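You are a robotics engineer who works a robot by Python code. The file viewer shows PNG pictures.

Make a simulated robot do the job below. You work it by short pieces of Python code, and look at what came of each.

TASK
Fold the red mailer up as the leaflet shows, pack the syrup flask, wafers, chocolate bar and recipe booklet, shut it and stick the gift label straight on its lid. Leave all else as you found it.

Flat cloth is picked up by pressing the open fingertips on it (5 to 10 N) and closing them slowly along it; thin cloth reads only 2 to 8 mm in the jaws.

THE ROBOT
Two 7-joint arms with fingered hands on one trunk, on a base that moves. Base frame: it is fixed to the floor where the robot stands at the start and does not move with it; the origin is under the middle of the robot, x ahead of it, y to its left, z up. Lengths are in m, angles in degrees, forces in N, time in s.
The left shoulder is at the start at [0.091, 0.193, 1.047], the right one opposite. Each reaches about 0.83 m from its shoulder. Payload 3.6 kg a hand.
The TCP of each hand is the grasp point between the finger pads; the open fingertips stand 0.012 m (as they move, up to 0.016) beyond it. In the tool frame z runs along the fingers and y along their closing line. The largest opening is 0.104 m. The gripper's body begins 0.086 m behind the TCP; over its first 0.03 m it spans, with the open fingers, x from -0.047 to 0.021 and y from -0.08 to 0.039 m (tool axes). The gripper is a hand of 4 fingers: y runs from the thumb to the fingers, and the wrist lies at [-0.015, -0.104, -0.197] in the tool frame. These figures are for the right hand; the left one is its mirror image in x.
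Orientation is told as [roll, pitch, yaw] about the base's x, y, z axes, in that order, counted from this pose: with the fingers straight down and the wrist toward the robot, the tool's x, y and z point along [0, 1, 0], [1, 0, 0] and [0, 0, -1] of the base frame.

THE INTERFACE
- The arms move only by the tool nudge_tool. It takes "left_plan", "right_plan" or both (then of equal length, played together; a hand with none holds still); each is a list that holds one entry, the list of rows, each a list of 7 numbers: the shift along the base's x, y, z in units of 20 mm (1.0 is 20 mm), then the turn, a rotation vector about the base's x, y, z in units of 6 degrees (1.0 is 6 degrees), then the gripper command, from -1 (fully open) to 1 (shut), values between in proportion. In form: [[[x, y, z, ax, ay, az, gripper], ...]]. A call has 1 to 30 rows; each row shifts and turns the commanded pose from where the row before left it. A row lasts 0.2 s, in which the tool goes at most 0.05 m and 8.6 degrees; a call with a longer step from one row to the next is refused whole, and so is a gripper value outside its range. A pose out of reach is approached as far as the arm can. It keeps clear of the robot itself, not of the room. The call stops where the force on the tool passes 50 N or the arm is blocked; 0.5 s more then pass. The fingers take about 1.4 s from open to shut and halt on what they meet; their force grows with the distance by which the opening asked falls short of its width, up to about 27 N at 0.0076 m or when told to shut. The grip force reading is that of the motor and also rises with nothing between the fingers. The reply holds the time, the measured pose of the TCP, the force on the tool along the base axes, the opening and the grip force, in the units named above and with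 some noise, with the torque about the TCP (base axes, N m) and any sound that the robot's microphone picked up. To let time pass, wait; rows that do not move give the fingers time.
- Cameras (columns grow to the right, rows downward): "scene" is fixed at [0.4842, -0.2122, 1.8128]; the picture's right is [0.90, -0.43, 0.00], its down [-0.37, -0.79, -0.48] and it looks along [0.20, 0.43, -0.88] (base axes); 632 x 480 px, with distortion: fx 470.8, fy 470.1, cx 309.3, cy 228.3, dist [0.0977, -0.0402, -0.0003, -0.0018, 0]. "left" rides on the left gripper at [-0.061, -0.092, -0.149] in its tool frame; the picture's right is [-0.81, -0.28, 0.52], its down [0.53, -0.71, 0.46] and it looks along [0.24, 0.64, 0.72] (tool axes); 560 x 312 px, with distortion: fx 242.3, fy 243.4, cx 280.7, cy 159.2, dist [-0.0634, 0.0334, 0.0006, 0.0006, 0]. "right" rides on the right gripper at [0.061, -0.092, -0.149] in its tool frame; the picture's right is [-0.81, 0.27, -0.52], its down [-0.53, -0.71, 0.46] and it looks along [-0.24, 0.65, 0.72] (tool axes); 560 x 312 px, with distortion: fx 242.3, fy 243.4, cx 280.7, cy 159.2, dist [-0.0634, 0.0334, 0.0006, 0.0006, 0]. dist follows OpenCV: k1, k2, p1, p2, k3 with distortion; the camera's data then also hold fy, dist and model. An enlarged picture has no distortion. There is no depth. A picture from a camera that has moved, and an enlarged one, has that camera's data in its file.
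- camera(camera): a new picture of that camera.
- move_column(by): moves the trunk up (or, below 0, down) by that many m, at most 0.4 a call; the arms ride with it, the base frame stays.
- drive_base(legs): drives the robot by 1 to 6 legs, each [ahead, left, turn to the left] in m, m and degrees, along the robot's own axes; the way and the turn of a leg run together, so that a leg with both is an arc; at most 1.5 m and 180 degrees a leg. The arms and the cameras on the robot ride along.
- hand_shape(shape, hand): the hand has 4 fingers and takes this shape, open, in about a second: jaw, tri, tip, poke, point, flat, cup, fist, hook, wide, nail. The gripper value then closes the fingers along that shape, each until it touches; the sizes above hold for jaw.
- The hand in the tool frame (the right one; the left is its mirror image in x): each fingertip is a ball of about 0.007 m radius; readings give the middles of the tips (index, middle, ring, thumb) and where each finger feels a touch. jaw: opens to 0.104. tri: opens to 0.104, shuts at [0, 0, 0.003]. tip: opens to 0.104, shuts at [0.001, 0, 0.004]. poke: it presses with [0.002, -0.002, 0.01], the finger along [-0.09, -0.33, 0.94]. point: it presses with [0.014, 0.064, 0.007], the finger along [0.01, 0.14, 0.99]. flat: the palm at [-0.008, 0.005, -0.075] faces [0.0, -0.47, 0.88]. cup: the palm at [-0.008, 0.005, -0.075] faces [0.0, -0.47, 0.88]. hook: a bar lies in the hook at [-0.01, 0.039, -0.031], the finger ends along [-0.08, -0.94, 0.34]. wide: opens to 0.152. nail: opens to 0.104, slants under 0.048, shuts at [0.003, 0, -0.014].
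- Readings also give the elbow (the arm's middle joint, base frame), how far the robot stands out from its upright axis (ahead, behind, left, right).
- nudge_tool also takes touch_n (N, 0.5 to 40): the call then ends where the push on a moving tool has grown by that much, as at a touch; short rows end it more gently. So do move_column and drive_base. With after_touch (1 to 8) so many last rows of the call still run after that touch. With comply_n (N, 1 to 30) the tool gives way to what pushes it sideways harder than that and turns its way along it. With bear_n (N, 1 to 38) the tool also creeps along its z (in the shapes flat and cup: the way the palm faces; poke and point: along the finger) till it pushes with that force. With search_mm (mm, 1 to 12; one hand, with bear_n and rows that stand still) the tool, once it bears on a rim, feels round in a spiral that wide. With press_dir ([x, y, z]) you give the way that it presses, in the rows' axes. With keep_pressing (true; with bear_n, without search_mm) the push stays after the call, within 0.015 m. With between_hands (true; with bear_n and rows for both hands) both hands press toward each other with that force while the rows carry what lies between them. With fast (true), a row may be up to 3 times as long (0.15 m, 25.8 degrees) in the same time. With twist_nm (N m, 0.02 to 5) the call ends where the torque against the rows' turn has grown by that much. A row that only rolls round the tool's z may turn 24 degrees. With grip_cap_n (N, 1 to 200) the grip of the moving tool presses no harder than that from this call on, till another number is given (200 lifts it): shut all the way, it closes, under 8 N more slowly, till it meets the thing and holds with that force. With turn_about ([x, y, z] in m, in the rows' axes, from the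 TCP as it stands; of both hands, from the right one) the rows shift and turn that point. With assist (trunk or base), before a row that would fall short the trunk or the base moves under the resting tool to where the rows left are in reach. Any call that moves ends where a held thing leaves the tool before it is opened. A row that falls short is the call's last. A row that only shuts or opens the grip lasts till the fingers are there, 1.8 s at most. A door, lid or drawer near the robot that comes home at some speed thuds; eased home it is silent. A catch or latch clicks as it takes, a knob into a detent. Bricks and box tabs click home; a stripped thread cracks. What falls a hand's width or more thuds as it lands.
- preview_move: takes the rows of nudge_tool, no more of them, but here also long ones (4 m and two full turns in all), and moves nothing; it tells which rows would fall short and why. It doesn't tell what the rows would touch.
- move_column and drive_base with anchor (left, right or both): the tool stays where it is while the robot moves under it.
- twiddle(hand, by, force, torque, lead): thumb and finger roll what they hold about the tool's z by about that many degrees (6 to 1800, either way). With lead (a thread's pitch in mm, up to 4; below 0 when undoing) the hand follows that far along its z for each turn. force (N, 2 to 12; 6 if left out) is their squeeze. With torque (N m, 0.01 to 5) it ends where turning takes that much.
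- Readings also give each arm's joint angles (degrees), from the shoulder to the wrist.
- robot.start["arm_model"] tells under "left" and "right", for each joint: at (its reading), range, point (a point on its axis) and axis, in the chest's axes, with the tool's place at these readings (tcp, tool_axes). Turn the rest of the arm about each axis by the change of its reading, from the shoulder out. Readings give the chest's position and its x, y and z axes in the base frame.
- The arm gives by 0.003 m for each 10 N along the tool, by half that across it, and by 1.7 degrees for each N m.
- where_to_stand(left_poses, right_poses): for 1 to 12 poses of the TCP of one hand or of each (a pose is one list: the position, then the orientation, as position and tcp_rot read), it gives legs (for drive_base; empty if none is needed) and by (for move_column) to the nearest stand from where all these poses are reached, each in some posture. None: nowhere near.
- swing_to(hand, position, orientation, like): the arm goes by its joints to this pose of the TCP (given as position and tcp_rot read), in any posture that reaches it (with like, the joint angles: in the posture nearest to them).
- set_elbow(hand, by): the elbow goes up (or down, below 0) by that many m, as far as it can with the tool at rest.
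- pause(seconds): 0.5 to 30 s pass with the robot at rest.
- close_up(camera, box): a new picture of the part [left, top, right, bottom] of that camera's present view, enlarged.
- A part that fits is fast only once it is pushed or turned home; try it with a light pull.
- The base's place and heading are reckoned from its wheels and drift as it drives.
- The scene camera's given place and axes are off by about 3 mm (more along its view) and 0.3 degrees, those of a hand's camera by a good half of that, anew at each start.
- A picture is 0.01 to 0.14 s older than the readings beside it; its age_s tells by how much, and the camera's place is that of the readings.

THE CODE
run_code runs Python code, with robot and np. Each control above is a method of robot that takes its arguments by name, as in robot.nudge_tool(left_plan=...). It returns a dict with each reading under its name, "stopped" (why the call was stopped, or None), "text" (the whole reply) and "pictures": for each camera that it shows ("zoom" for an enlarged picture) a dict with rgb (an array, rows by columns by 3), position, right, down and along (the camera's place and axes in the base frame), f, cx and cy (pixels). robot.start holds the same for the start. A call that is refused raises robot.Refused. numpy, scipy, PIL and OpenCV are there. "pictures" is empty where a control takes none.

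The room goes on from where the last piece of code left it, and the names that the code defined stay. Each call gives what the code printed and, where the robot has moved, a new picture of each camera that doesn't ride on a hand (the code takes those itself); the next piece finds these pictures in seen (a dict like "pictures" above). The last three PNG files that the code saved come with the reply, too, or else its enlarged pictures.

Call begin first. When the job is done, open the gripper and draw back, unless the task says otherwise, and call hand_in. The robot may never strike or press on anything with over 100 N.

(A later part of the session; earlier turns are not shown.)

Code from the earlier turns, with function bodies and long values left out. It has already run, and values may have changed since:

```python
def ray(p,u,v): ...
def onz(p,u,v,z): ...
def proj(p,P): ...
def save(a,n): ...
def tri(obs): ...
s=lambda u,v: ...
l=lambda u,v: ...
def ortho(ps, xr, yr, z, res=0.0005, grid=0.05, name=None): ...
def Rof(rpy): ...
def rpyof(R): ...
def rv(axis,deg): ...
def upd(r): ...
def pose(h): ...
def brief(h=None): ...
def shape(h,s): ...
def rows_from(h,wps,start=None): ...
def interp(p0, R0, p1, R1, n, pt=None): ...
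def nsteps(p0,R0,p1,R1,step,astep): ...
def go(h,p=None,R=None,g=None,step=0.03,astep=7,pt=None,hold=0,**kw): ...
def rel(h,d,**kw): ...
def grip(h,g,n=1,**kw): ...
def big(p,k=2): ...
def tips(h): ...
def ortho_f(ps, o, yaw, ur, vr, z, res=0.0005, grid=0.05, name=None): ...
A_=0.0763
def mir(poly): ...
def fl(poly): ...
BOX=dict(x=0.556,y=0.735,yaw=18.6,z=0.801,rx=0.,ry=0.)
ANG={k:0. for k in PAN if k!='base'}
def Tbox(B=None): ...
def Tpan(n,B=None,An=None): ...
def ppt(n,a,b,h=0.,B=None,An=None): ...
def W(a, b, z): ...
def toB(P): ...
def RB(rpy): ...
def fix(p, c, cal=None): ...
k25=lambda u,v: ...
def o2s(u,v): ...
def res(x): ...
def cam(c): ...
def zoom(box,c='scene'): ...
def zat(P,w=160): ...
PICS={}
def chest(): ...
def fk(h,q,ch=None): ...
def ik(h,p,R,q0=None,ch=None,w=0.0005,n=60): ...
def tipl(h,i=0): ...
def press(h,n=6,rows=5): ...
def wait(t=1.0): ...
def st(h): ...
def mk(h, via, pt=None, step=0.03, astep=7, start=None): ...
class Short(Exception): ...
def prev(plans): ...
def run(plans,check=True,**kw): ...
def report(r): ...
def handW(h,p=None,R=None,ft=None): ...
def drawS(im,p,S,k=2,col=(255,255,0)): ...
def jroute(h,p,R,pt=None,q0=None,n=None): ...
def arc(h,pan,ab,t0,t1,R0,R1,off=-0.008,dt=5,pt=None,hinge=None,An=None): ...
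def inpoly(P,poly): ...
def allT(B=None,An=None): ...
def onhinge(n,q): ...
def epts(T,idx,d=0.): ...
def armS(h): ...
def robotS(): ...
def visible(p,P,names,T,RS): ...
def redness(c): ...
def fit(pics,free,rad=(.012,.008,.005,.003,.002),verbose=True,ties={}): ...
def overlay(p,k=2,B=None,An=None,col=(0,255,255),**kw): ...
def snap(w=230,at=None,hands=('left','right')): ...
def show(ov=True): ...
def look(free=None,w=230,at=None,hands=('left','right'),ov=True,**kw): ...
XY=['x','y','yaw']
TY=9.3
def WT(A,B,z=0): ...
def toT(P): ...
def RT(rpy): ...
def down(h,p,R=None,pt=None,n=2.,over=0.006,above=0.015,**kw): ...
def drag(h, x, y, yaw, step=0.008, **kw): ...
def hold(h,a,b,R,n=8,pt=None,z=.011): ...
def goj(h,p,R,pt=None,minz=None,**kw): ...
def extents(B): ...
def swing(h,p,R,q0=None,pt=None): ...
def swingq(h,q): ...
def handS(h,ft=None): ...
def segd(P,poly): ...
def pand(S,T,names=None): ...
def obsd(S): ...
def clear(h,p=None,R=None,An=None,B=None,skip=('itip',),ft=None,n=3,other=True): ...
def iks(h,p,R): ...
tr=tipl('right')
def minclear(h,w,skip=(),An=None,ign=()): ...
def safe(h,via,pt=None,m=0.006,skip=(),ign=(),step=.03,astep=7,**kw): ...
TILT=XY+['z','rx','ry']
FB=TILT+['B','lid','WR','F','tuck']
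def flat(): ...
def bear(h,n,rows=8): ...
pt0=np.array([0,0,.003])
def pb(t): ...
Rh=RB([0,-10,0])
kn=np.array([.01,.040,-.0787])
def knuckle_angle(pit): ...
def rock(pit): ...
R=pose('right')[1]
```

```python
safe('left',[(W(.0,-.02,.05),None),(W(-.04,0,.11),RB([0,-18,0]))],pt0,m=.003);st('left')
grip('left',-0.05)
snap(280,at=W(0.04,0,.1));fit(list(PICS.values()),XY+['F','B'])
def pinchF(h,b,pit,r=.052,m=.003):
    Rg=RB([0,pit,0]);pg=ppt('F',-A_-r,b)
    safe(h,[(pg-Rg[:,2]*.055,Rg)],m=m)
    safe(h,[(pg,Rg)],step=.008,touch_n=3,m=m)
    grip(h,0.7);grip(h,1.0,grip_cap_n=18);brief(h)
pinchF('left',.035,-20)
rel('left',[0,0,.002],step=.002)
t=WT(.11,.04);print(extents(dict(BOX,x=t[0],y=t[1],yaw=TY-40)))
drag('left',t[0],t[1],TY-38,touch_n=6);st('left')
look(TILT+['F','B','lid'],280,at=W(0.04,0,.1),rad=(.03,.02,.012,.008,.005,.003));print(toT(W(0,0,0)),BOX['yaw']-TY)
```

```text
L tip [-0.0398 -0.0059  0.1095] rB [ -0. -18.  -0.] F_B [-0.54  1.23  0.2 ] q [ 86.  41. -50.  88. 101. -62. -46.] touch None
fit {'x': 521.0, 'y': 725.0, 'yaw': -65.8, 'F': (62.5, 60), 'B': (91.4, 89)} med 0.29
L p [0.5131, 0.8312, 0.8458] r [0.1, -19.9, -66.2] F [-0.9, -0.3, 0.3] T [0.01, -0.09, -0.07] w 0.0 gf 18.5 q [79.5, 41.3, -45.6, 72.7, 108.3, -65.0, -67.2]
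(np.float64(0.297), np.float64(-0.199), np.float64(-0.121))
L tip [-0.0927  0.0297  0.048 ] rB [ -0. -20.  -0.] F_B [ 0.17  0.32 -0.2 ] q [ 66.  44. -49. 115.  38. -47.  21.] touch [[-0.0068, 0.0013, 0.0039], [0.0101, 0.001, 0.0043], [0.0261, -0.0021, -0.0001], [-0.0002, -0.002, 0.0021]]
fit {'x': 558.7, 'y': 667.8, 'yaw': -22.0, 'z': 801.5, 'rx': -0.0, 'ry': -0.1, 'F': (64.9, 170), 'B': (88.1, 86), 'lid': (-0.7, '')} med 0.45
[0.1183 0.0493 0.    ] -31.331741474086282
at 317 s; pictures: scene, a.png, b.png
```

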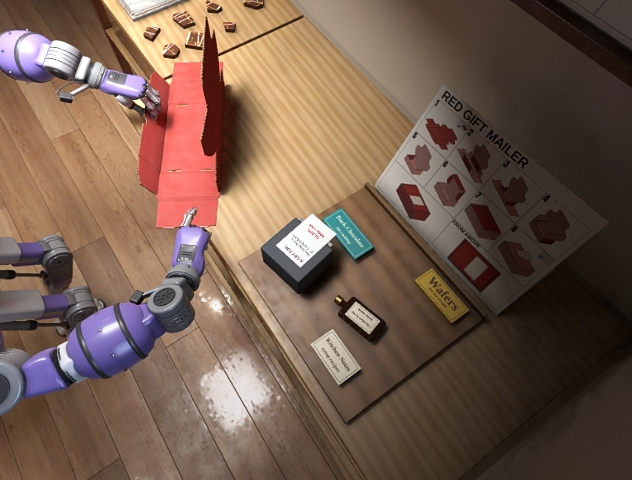

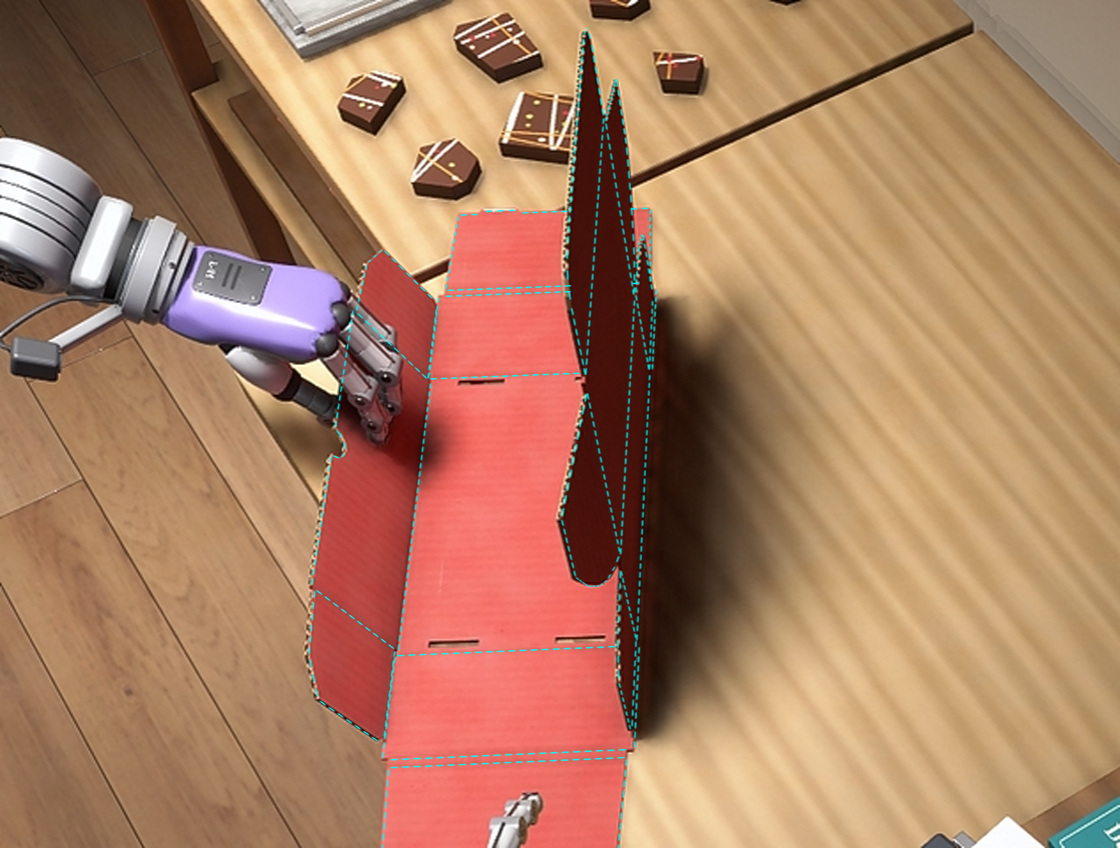

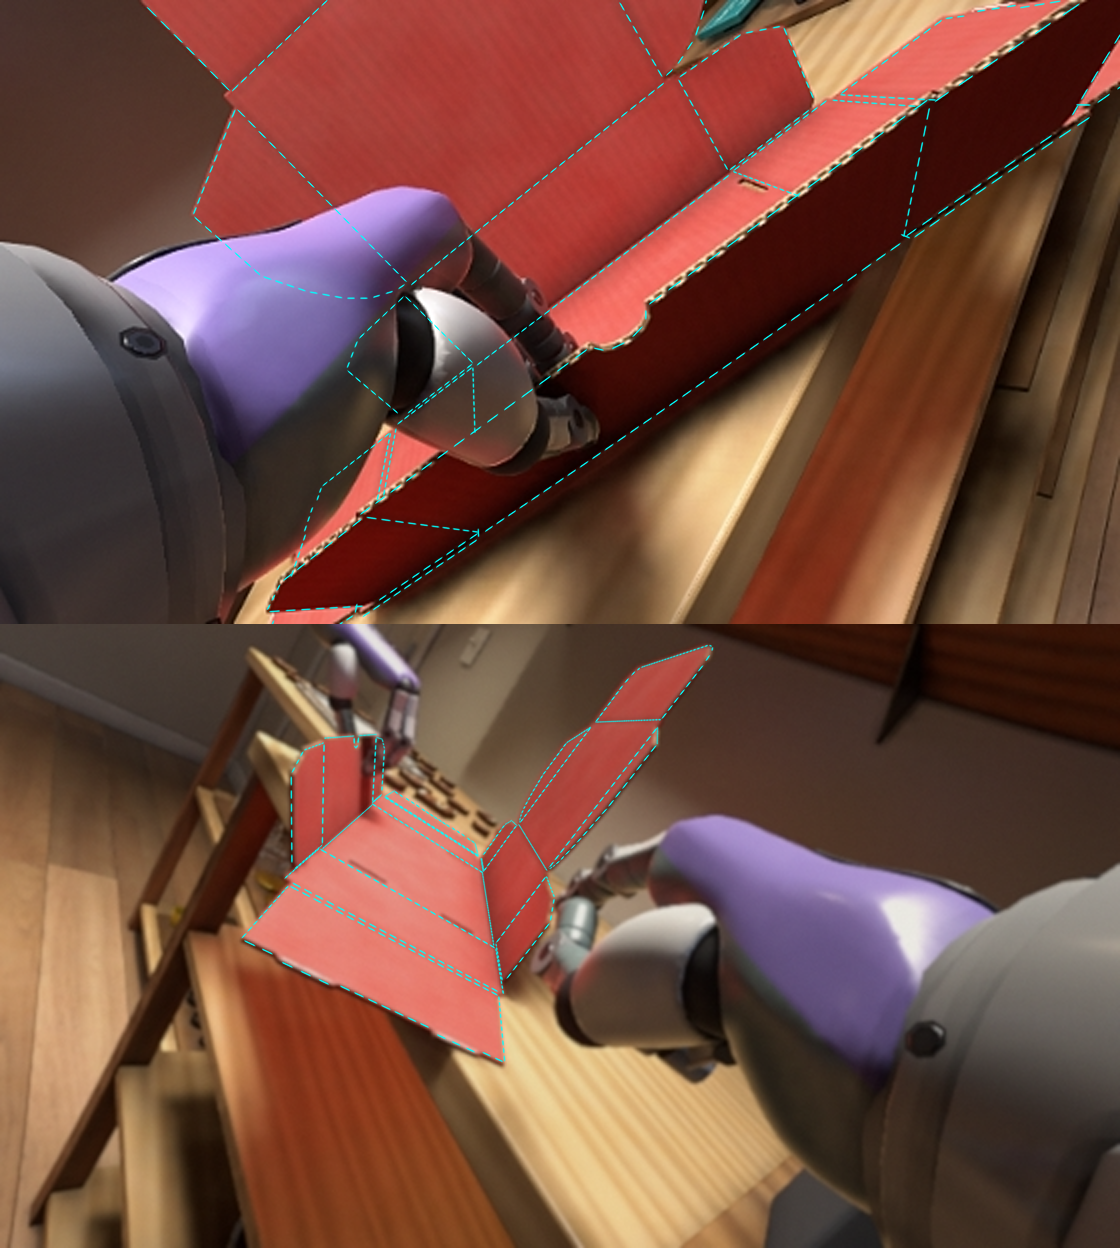

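```python
flat();t=WT(.108,.04);drag('left',t[0],t[1],TY-37,touch_n=6)
rel('left',[0,0,-.002],step=.002);grip('left',-0.05)
p,R=pose('left');go('left',p-R[:,2]*.06+[0,0,.01],step=.015)
snap(280,at=W(0.04,0,.1));fit(list(PICS.values()),XY+['F','B','lid']);print(toT(W(0,0,0)),BOX['yaw']-TY)
shape('left','point');shape('right','jaw');grip('right',1.0,grip_cap_n=200);wait(1);tl=tipl('left')
safe('left',[(W(-.125,.0,.12),RB([0,-30,10])),(W(-.14,.0,.06),RB([0,-42,5]))],tl)
for yb in(65,75,85):
  for a0 in(.005,.015,.025):
    R=RB([0,-3,yb]);p=W(a0,-.02,.0115)-R@pt0
    print(yb,a0,clear('right',p,R,dict(ANG,F=123),skip=('itip','mtip','rtip','ttip'),n=5))
print(iks('right',p,R))
```

```text
fit {'x': 558.2, 'y': 664.9, 'yaw': -22.3, 'F': (63.6, 172), 'B': (88.5, 92), 'lid': (-0.1, '')} med 0.42
[0.1173 0.0466 0.    ] -31.58853674391467
65 0.005 F/th:3 base/m:19 lid/palm:20 table/m:21 B/r:21
65 0.015 lid/palm:10 B/r:11 F/th:13 base/m:19 table/m:21
65 0.025 lid/palm:-0 B/r:1 base/m:19 table/m:21 F/th:23
75 0.005 F/th:8 base/m:19 lid/palm:20 table/m:21 B/palm:23
75 0.015 lid/palm:10 B/palm:13 F/th:18 base/m:19 table/m:21
75 0.025 lid/palm:0 B/palm:5 WR/wrist:16 base/m:19 table/m:21
85 0.005 F/th:13 WR/wrist:16 base/m:19 table/m:21 lid/palm:22
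85 0.015 WR/wrist:6 lid/palm:12 B/palm:15 base/m:19 table/m:21
85 0.025 WR/wrist:-4 lid/palm:2 B/palm:6 tuck/wrist:17 base/m:19
([83, 27, -53, 79, 65, -61, -18], 0)
at 332 s; pictures: scene, 463_zoom.png
```

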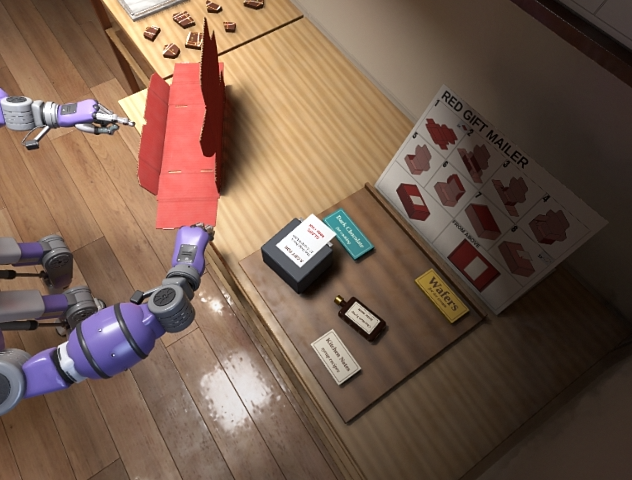

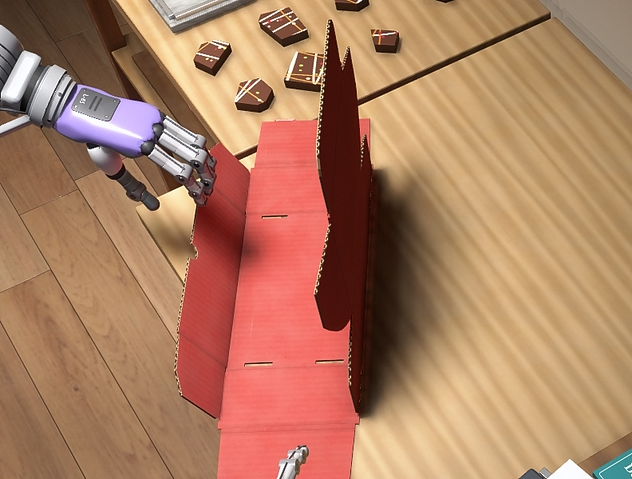

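```python
Rh=RB([0,-3,75])
safe('right',[(W(.01,-.22,.10),RB([0,-20,75])),(W(.008,-.06,.06),Rh),(W(.012,-.025,.026),Rh)],pt0)
down('right',W(.012,-.025,.0115),Rh,pt=pt0,above=.012);bear('right',12)
def fold(h,pan,ab,t0,t1,R0,R1,hinge=None,off=-.010,n=9,skip=('itip','i'),dt=3,An=None,pt=None,m=0.0):
    hinge=hinge or pan;w=arc(h,pan,ab,t0,t1,R0,R1,off=off,dt=dt,hinge=hinge,An=An,pt=pt)
    ts=np.linspace(t0,t1,len(w));c=min(minclear(h,[w[i]],skip,An=dict(An or ANG,**{hinge:max(ts[i],ANG[hinge]) if t1>t0 else ts[i]+30})) for i in range(0,len(w),2))
    if c[0]<m: raise Short(f'fold clearance {c}')
    return run({h:w},touch_n=n)
Ra,Rb=RB([0,-42,-5]),RB([0,-35,-5]);ab=(-A_-.064,-.028)
safe('left',[(ppt('F',*ab,-.02),Ra)],tl)
fold('left','F',ab,58,120,Ra,Rb,pt=tl);wait(.5);st('left');st('right')
ANG['F']=120;snap(280,at=W(0.04,0,.1));fit(list(PICS.values()),XY+['F','B'],rad=(.02,.012,.008,.005,.003))
run({'left':arc('left','F',ab,120,70,Rb,Ra,off=-.012,pt=tl)});wait(1)
ANG['F']=89;look(XY+['F','B'],280,at=W(0.04,0,.1),rad=(.02,.012,.008,.005,.003))
```

```text
STOPPED: stopped in row 8 (right hand): the force on the tool changed by as much as was asked; the commanded 
R tip [ 0.008  -0.0182  0.0107] rB [-0. -3. 75.] F_B [-0.74 -2.68 11.8 ] q [ 78.  26. -48.  86.  52. -64.  -3.] touch None
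L tip [-0.0544 -0.028   0.0614] rB [ -0. -35.  -5.] F_B [-2.67 -0.34  1.3 ] q [ 58.  45. -58. 118.  -2. -30.  51.] touch [[-0.0102, 0.0681, 0.0049], None, None, None]
R tip [ 0.0075 -0.0182  0.0101] rB [ 0. -3. 75.] F_B [-0.09 -0.04  9.7 ] q [ 78.  26. -48.  86.  52. -64.  -3.] touch None
fit {'x': 557.3, 'y': 664.1, 'yaw': -22.3, 'F': (119.4, 96), 'B': (88.3, 39)} med 0.59
fit {'x': 558.5, 'y': 664.4, 'yaw': -22.3, 'F': (83.6, 83), 'B': (88.5, 39)} med 0.46
at 349 s; pictures: scene, a.png, b.png
```

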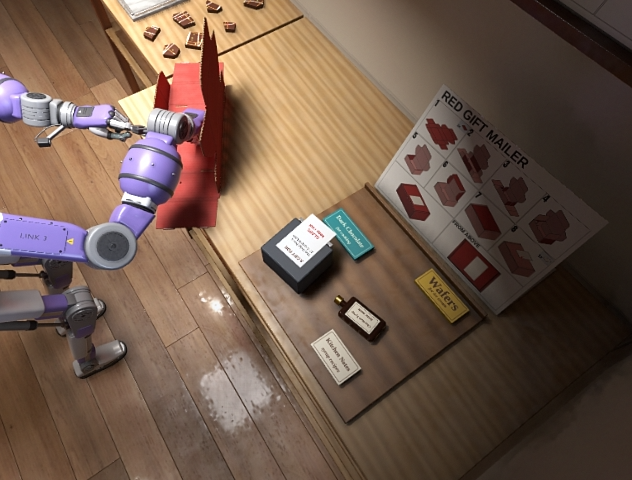

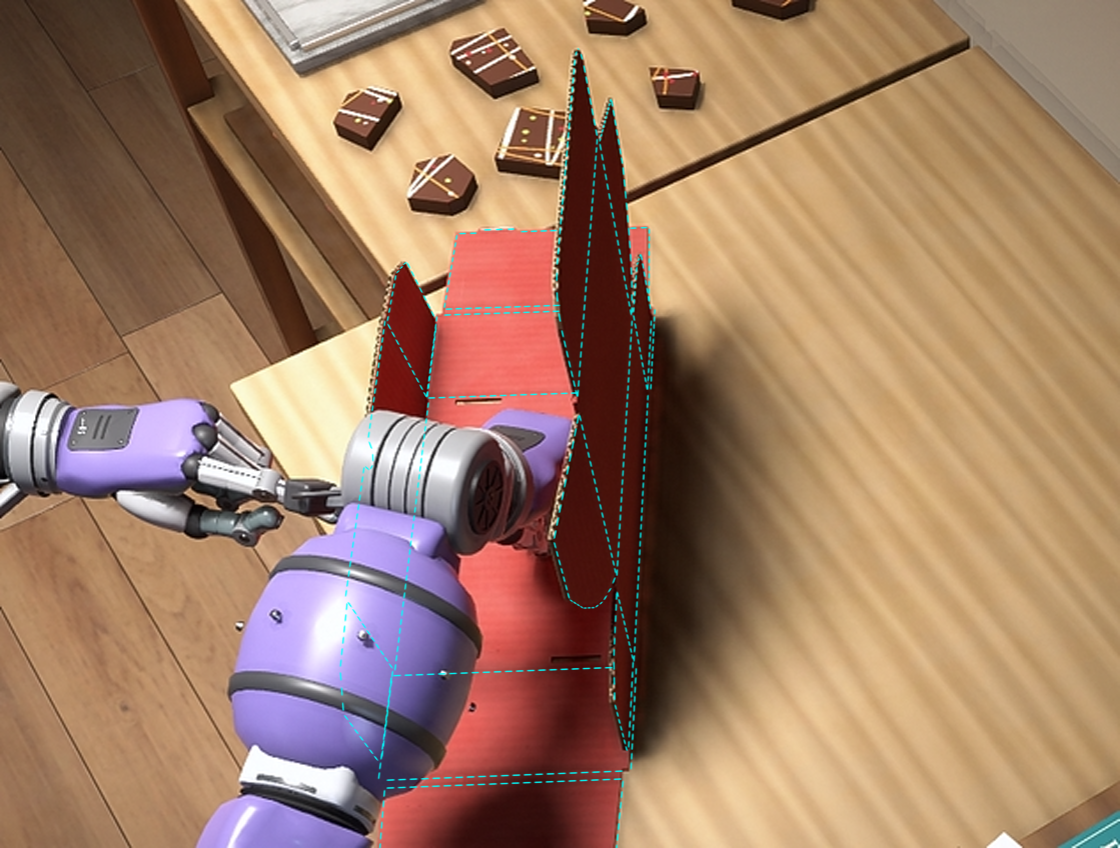

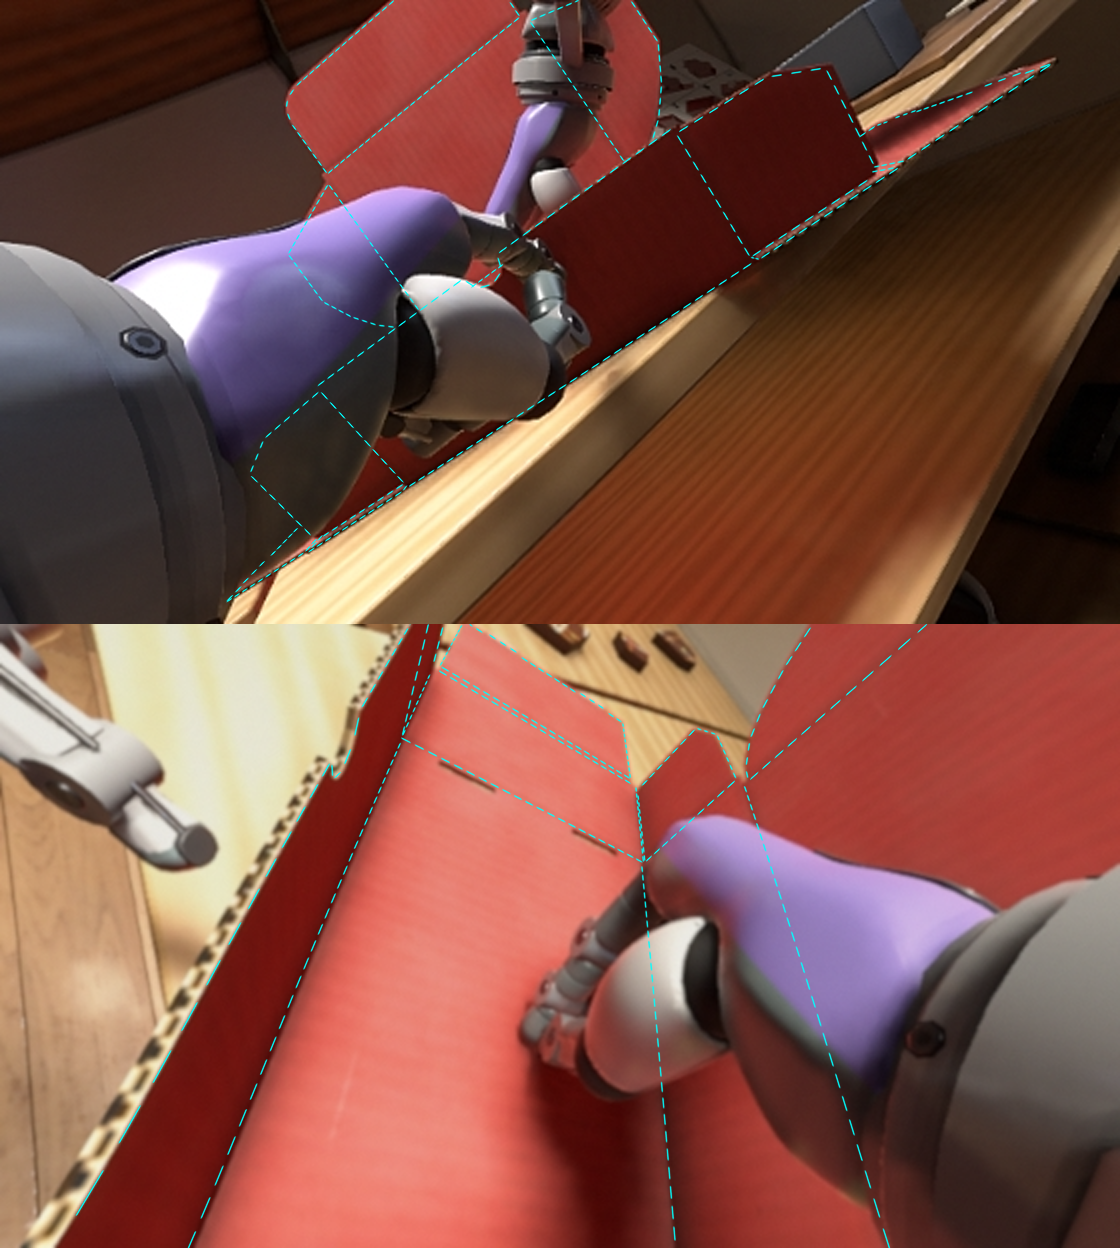

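```python
fold('left','F',ab,76,129,Ra,Rb,pt=tl);wait(.5);st('left');st('right')
ANG['F']=128;snap(280,at=W(0.04,0,.1));fit(list(PICS.values()),XY+['F','B'],rad=(.02,.012,.008,.005,.003))
run({'left':arc('left','F',ab,129,72,Rb,Ra,off=-.012,pt=tl)});wait(1)
ANG['F']=89;look(XY+['F','B'],280,at=W(0.04,0,.1),rad=(.02,.012,.008,.005,.003))
```

```text
L tip [-0.0473 -0.0274  0.057 ] rB [ -0. -35.  -5.] F_B [-4.93  0.68 -0.2 ] q [ 59.  44. -60. 116.  -3. -30.  53.] touch [[-0.0111, 0.0672, 0.0065], None, None, None]
R tip [ 0.007  -0.0184  0.0108] rB [ 0. -3. 75.] F_B [-0.31 -0.56  9.8 ] q [ 78.  26. -48.  86.  52. -64.  -3.] touch None
fit {'x': 558.0, 'y': 665.4, 'yaw': -22.4, 'F': (127.6, 94), 'B': (88.3, 39)} med 0.51
fit {'x': 558.0, 'y': 664.8, 'yaw': -22.3, 'F': (94.3, 54), 'B': (88.4, 39)} med 0.43
at 359 s; pictures: scene, a.png, b.png
```

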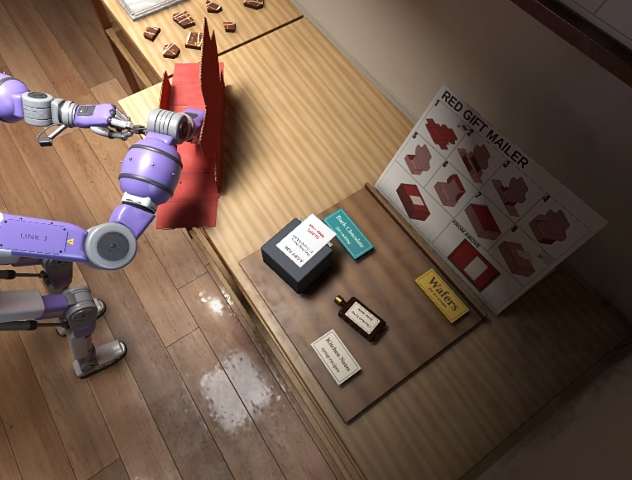

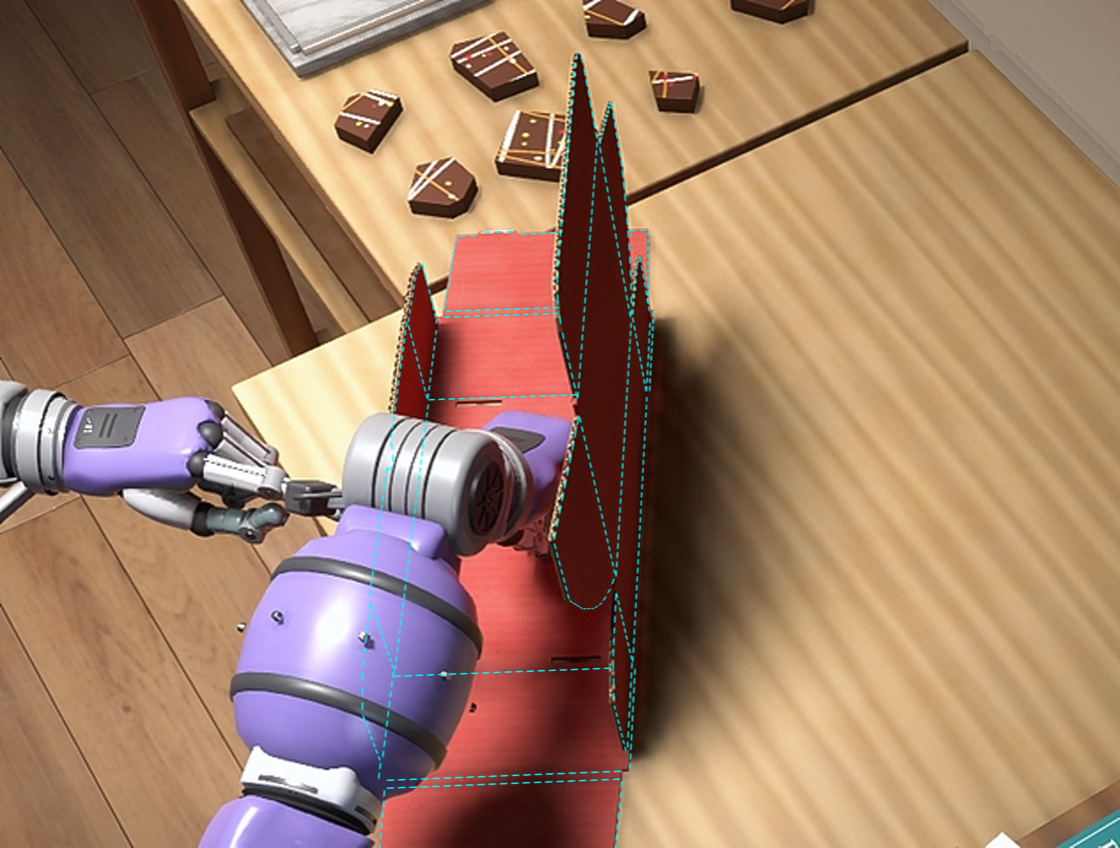

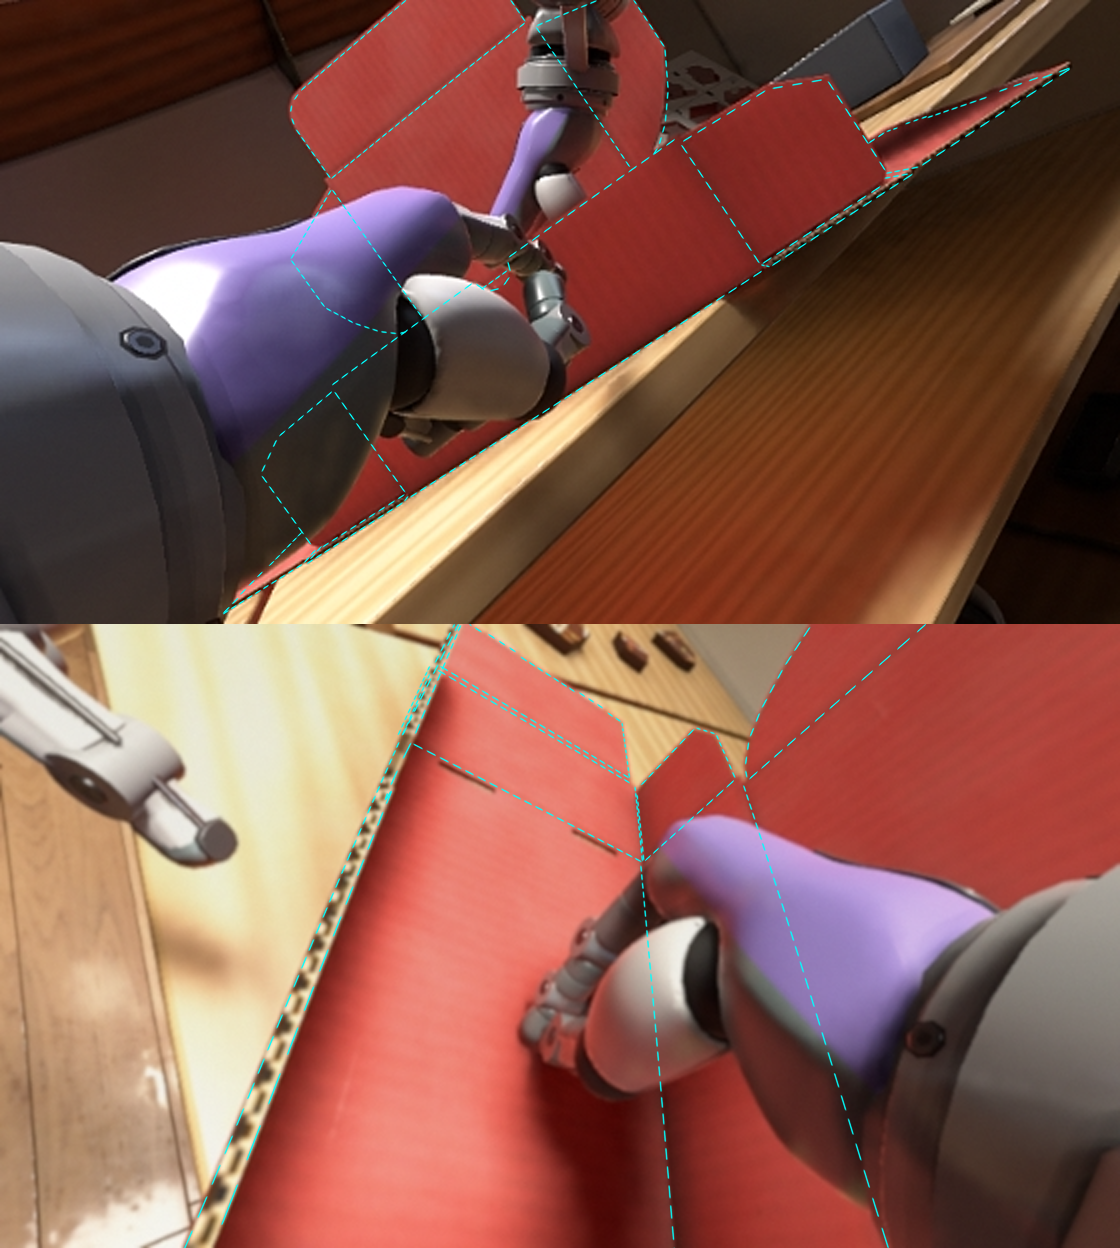

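```python
R=RB([0,-12,-10]);ab2=(-A_-.066,.075)
def pf(t,off=.009): return ppt('F',*ab2,off,An=dict(ANG,F=t))
safe('left',[(W(-.12,.06,.10),RB([0,-25,-10])),(pf(103)+[0,0,.035],R),(pf(103),R)],tl,m=.002,step=.015)
go('left',pf(89.5),pt=tl,step=.003,touch_n=4);wait(.5);go('left',pf(101),pt=tl,step=.004);wait(.5)
ANG['F']=90;snap(280,at=W(0.04,0,.1));fit(list(PICS.values()),XY+['F','B'])
go('left',pf(101)+[0,0,.04],pt=tl,step=.015)
rel('right',[0,0,.012],step=.004)
safe('right',[(W(.005,-.08,.06),None),(W(.0,-.22,.11),RB([0,-25,75]))],pt0,m=.004)
shape('left','jaw');grip('left',1.0,grip_cap_n=200);shape('right','point');wait(1);tr=tipl('right')
look(XY+['F','B','lid','FR','BR','WR'],280,at=W(0.04,0,.1))
for yb in(0,-10,-20,-30):
  for a0 in(.005,.012,.02):
    R=RB([0,-3,yb]);p=W(a0,.035,.0115)-R@pt0
    print(yb,a0,clear('left',p,R,skip=('itip','mtip','rtip','ttip'),n=4,other=False))
```

```text
Traceback (most recent call last):
  File "code56", line 3, in <module>
    safe('left',[(W(-.12,.06,.10),RB([0,-25,-10])),(pf(103)+[0,0,.035],R),(pf(103),R)],tl,m=.002,step=.015)
    ~~~~^^^^^^^^^^^^^^^^^^^^^^^^^^^^^^^^^^^^^^^^^^^^^^^^^^^^^^^^^^^^^^^^^^^^^^^^^^^^^^^^^^^^^^^^^^^^^^^^^^^
  File "code38", line 12, in safe
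    if c[0]<m: raise Short(f'clearance {c}')
               ^^^^^^^^^^^^^^^^^^^^^^^^^^^^^
Short: clearance (0.001, 'F', 'itip', 28, 29)
at 359 s; pictures: none, as the robot has not moved
```

```python
safe('left',[(W(-.12,.06,.10),RB([0,-25,-10])),(pf(103)+[0,0,.035],R),(pf(103),R)],tl,m=.002,step=.015,skip=('itip',))
go('left',pf(89.5),pt=tl,step=.003,touch_n=4);wait(.5);go('left',pf(101),pt=tl,step=.004);wait(.5)
ANG['F']=90;snap(280,at=W(0.04,0,.1));fit(list(PICS.values()),XY+['F','B'])
go('left',pf(101)+[0,0,.04],pt=tl,step=.015)
rel('right',[0,0,.012],step=.004)
safe('right',[(W(.005,-.08,.06),None),(W(.0,-.22,.11),RB([0,-25,75]))],pt0,m=.004)
shape('left','jaw');grip('left',1.0,grip_cap_n=200);shape('right','point');wait(1);tr=tipl('right')
look(XY+['F','B','lid','FR','BR','WR'],280,at=W(0.04,0,.1))
for yb in(0,-10,-20,-30):
  for a0 in(.005,.012,.02):
    R=RB([0,-3,yb]);p=W(a0,.035,.0115)-R@pt0
    print(yb,a0,clear('left',p,R,skip=('itip','mtip','rtip','ttip'),n=4,other=False))
```

```text
Traceback (most recent call last):
  File "code57", line 1, in <module>
    safe('left',[(W(-.12,.06,.10),RB([0,-25,-10])),(pf(103)+[0,0,.035],R),(pf(103),R)],tl,m=.002,step=.015,skip=('itip',))
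    ~~~~^^^^^^^^^^^^^^^^^^^^^^^^^^^^^^^^^^^^^^^^^^^^^^^^^^^^^^^^^^^^^^^^^^^^^^^^^^^^^^^^^^^^^^^^^^^^^^^^^^^^^^^^^^^^^^^^^^
  File "code38", line 12, in safe
    if c[0]<m: raise Short(f'clearance {c}')
               ^^^^^^^^^^^^^^^^^^^^^^^^^^^^^
Short: clearance (0.0018, 'F', 'i', 28, 29)
at 359 s; pictures: none, as the robot has not moved
```

```python
safe('left',[(W(-.12,.06,.10),RB([0,-25,-10])),(pf(103)+[0,0,.035],R),(pf(103),R)],tl,m=.002,step=.015,skip=('itip','i'))
go('left',pf(89.5),pt=tl,step=.003,touch_n=4);wait(.5);go('left',pf(101),pt=tl,step=.004);wait(.5)
ANG['F']=90;snap(280,at=W(0.04,0,.1));fit(list(PICS.values()),XY+['F','B'])
go('left',pf(101)+[0,0,.04],pt=tl,step=.015)
rel('right',[0,0,.012],step=.004)
safe('right',[(W(.005,-.08,.06),None),(W(.0,-.22,.11),RB([0,-25,75]))],pt0,m=.004)
shape('left','jaw');grip('left',1.0,grip_cap_n=200);shape('right','point');wait(1);tr=tipl('right')
look(XY+['F','B','lid','FR','BR','WR'],280,at=W(0.04,0,.1))
for yb in(0,-10,-20,-30):
  for a0 in(.005,.012,.02):
    R=RB([0,-3,yb]);p=W(a0,.035,.0115)-R@pt0
    print(yb,a0,clear('left',p,R,skip=('itip','mtip','rtip','ttip'),n=4,other=False))
```

```text
fit {'x': 559.0, 'y': 665.5, 'yaw': -22.2, 'F': (87.9, 105), 'B': (88.5, 52)} med 0.32
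fit {'x': 558.7, 'y': 665.0, 'yaw': -22.2, 'F': (86.8, 166), 'B': (89.4, 80), 'lid': (-1.4, ''), 'FR': (-0.1, 43), 'BR': (1.3, 62), 'WR': (12.8, 32)} med 0.46
0 0.005 base/m:19 table/m:21 B/m:26 F/thb:34
0 0.012 base/m:19 B/m:19 table/m:21 lid/palm:31
0 0.02 B/m:11 base/m:19 table/m:21 lid/palm:23
-10 0.005 base/m:19 table/m:21 B/r:22 F/thb:33
-10 0.012 B/r:15 base/m:19 table/m:21 lid/palm:26
-10 0.02 B/r:7 lid/palm:18 base/m:19 table/m:21
-20 0.005 B/r:18 base/m:19 table/m:21 lid/palm:29
-20 0.012 B/r:11 base/m:19 table/m:21 lid/palm:22
-20 0.02 B/r:3 lid/palm:14 base/m:19 table/m:21
-30 0.005 B/r:16 base/m:19 table/m:21 lid/palm:25
-30 0.012 B/r:9 lid/palm:18 base/m:19 table/m:21
-30 0.02 B/r:1 lid/palm:10 base/m:19 table/m:21
at 380 s; pictures: scene, a.png, b.png
```

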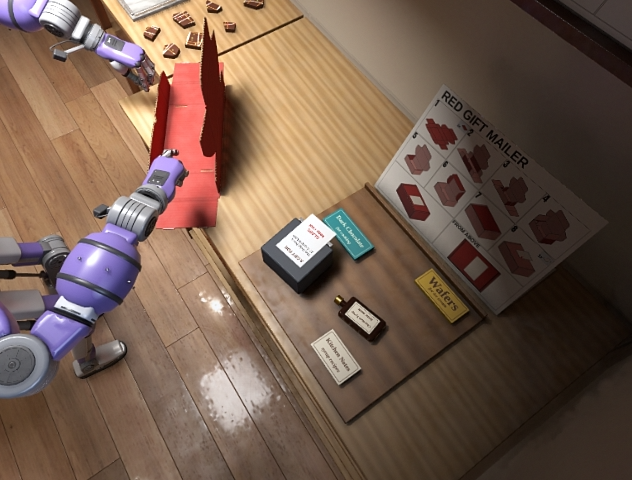

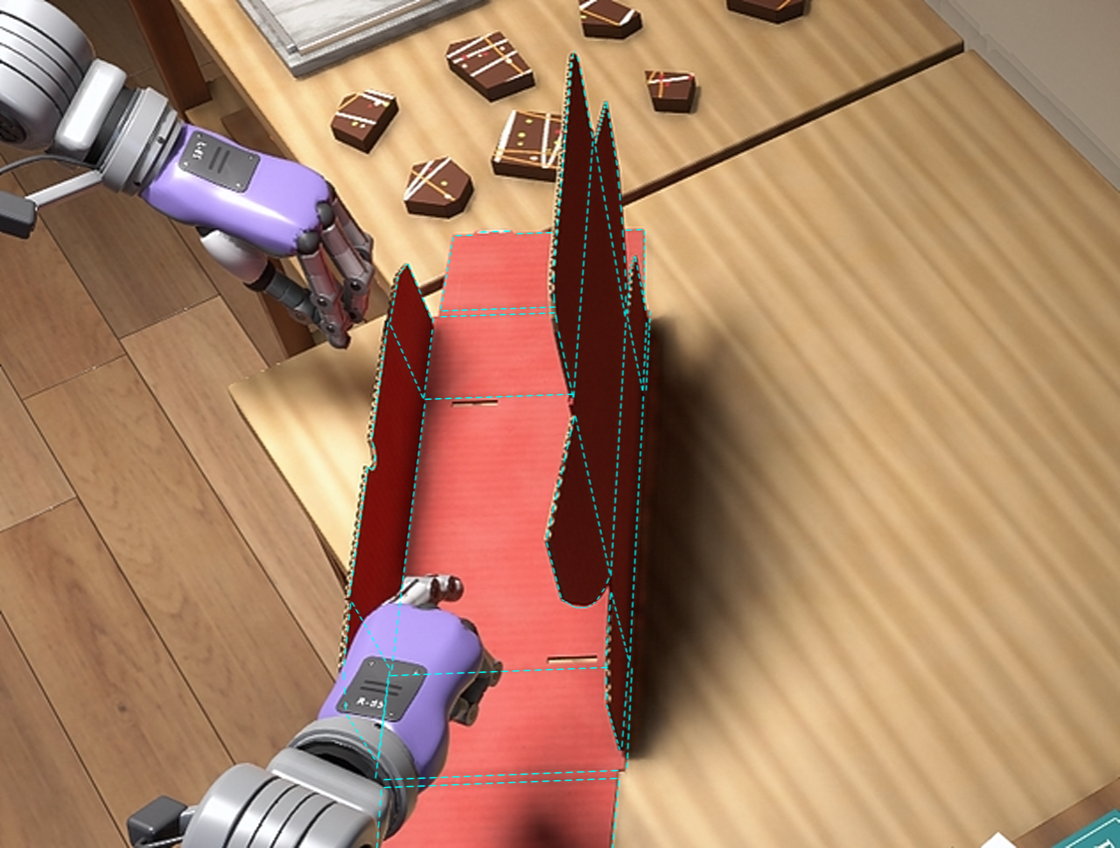

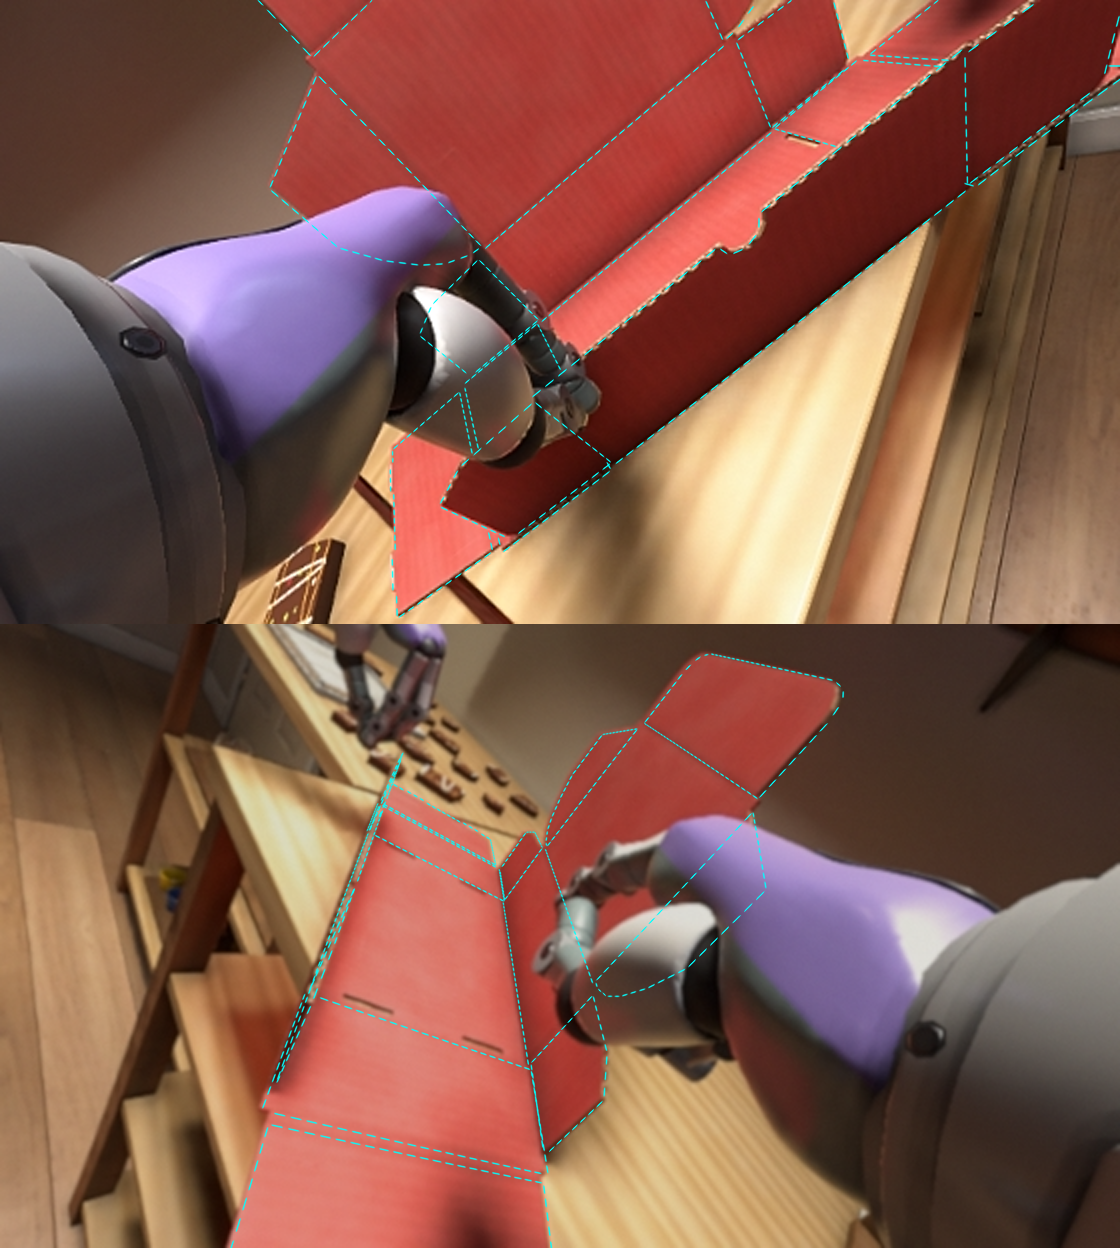

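```python
Rh=RB([0,-3,-5])
safe('left',[(W(-.03,.04,.11),RB([0,-8,-5])),(W(.002,.025,.05),Rh),(W(.002,.025,.026),Rh)],pt0)
down('left',W(.002,.025,.0115),Rh,pt=pt0,above=.012);bear('left',11)
abF=(-A_-.045,-.173);Ra,Rb=RB([0,-35,55]),RB([0,-35,82])
safe('right',[(W(-.06,-.23,.10),RB([0,-30,65])),(W(-.11,-.21,.06),Ra),(ppt('FR',*abF,-.018),Ra)],tr,skip=('itip',));st('right')
fold('right','FR',abF,-6,128,Ra,Rb,pt=tr,dt=4,n=6);wait(.5);st('right');st('left')
ANG['FR']=126;EARS=XY+['F','B','lid','FR','BR'];look(EARS,240,at=W(0.0,-.05,.06),rad=(.02,.012,.008,.005,.003))
```

```text
STOPPED: stopped in row 7 (left hand): the force on the tool changed by as much as was asked; the commanded p
L tip [0.0034 0.0203 0.0098] rB [-0. -4. -5.] F_B [-1.73  0.27 11.4 ] q [104.  26. -89.  81.  58. -44.  29.] touch None
R tip [-0.0968 -0.1725  0.0454] rB [ -0. -35.  55.] F_B [-0.89  0.07  0.8 ] q [ -4.  28.  -1. 138.  27. -27.  -5.] touch None
R tip [-0.0293 -0.0882  0.0519] rB [  0. -35.  82.] F_B [0.65 0.26 0.  ] q [ 92.  65. -98. 107.  58.  10.   9.] touch [[0.0183, 0.0671, 0.0054], None, None, None]
L tip [0.0059 0.0196 0.0111] rB [ 0. -3. -5.] F_B [ 1.34  1.74 10.5 ] q [103.  26. -89.  81.  57. -44.  29.] touch None
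fit {'x': 561.7, 'y': 664.2, 'yaw': -20.4, 'F': (86.0, 136), 'B': (87.7, 50), 'lid': (1.3, ''), 'FR': (131.6, 64), 'BR': (1.9, 45)} med 0.54
at 406 s; pictures: scene, a.png, b.png
```

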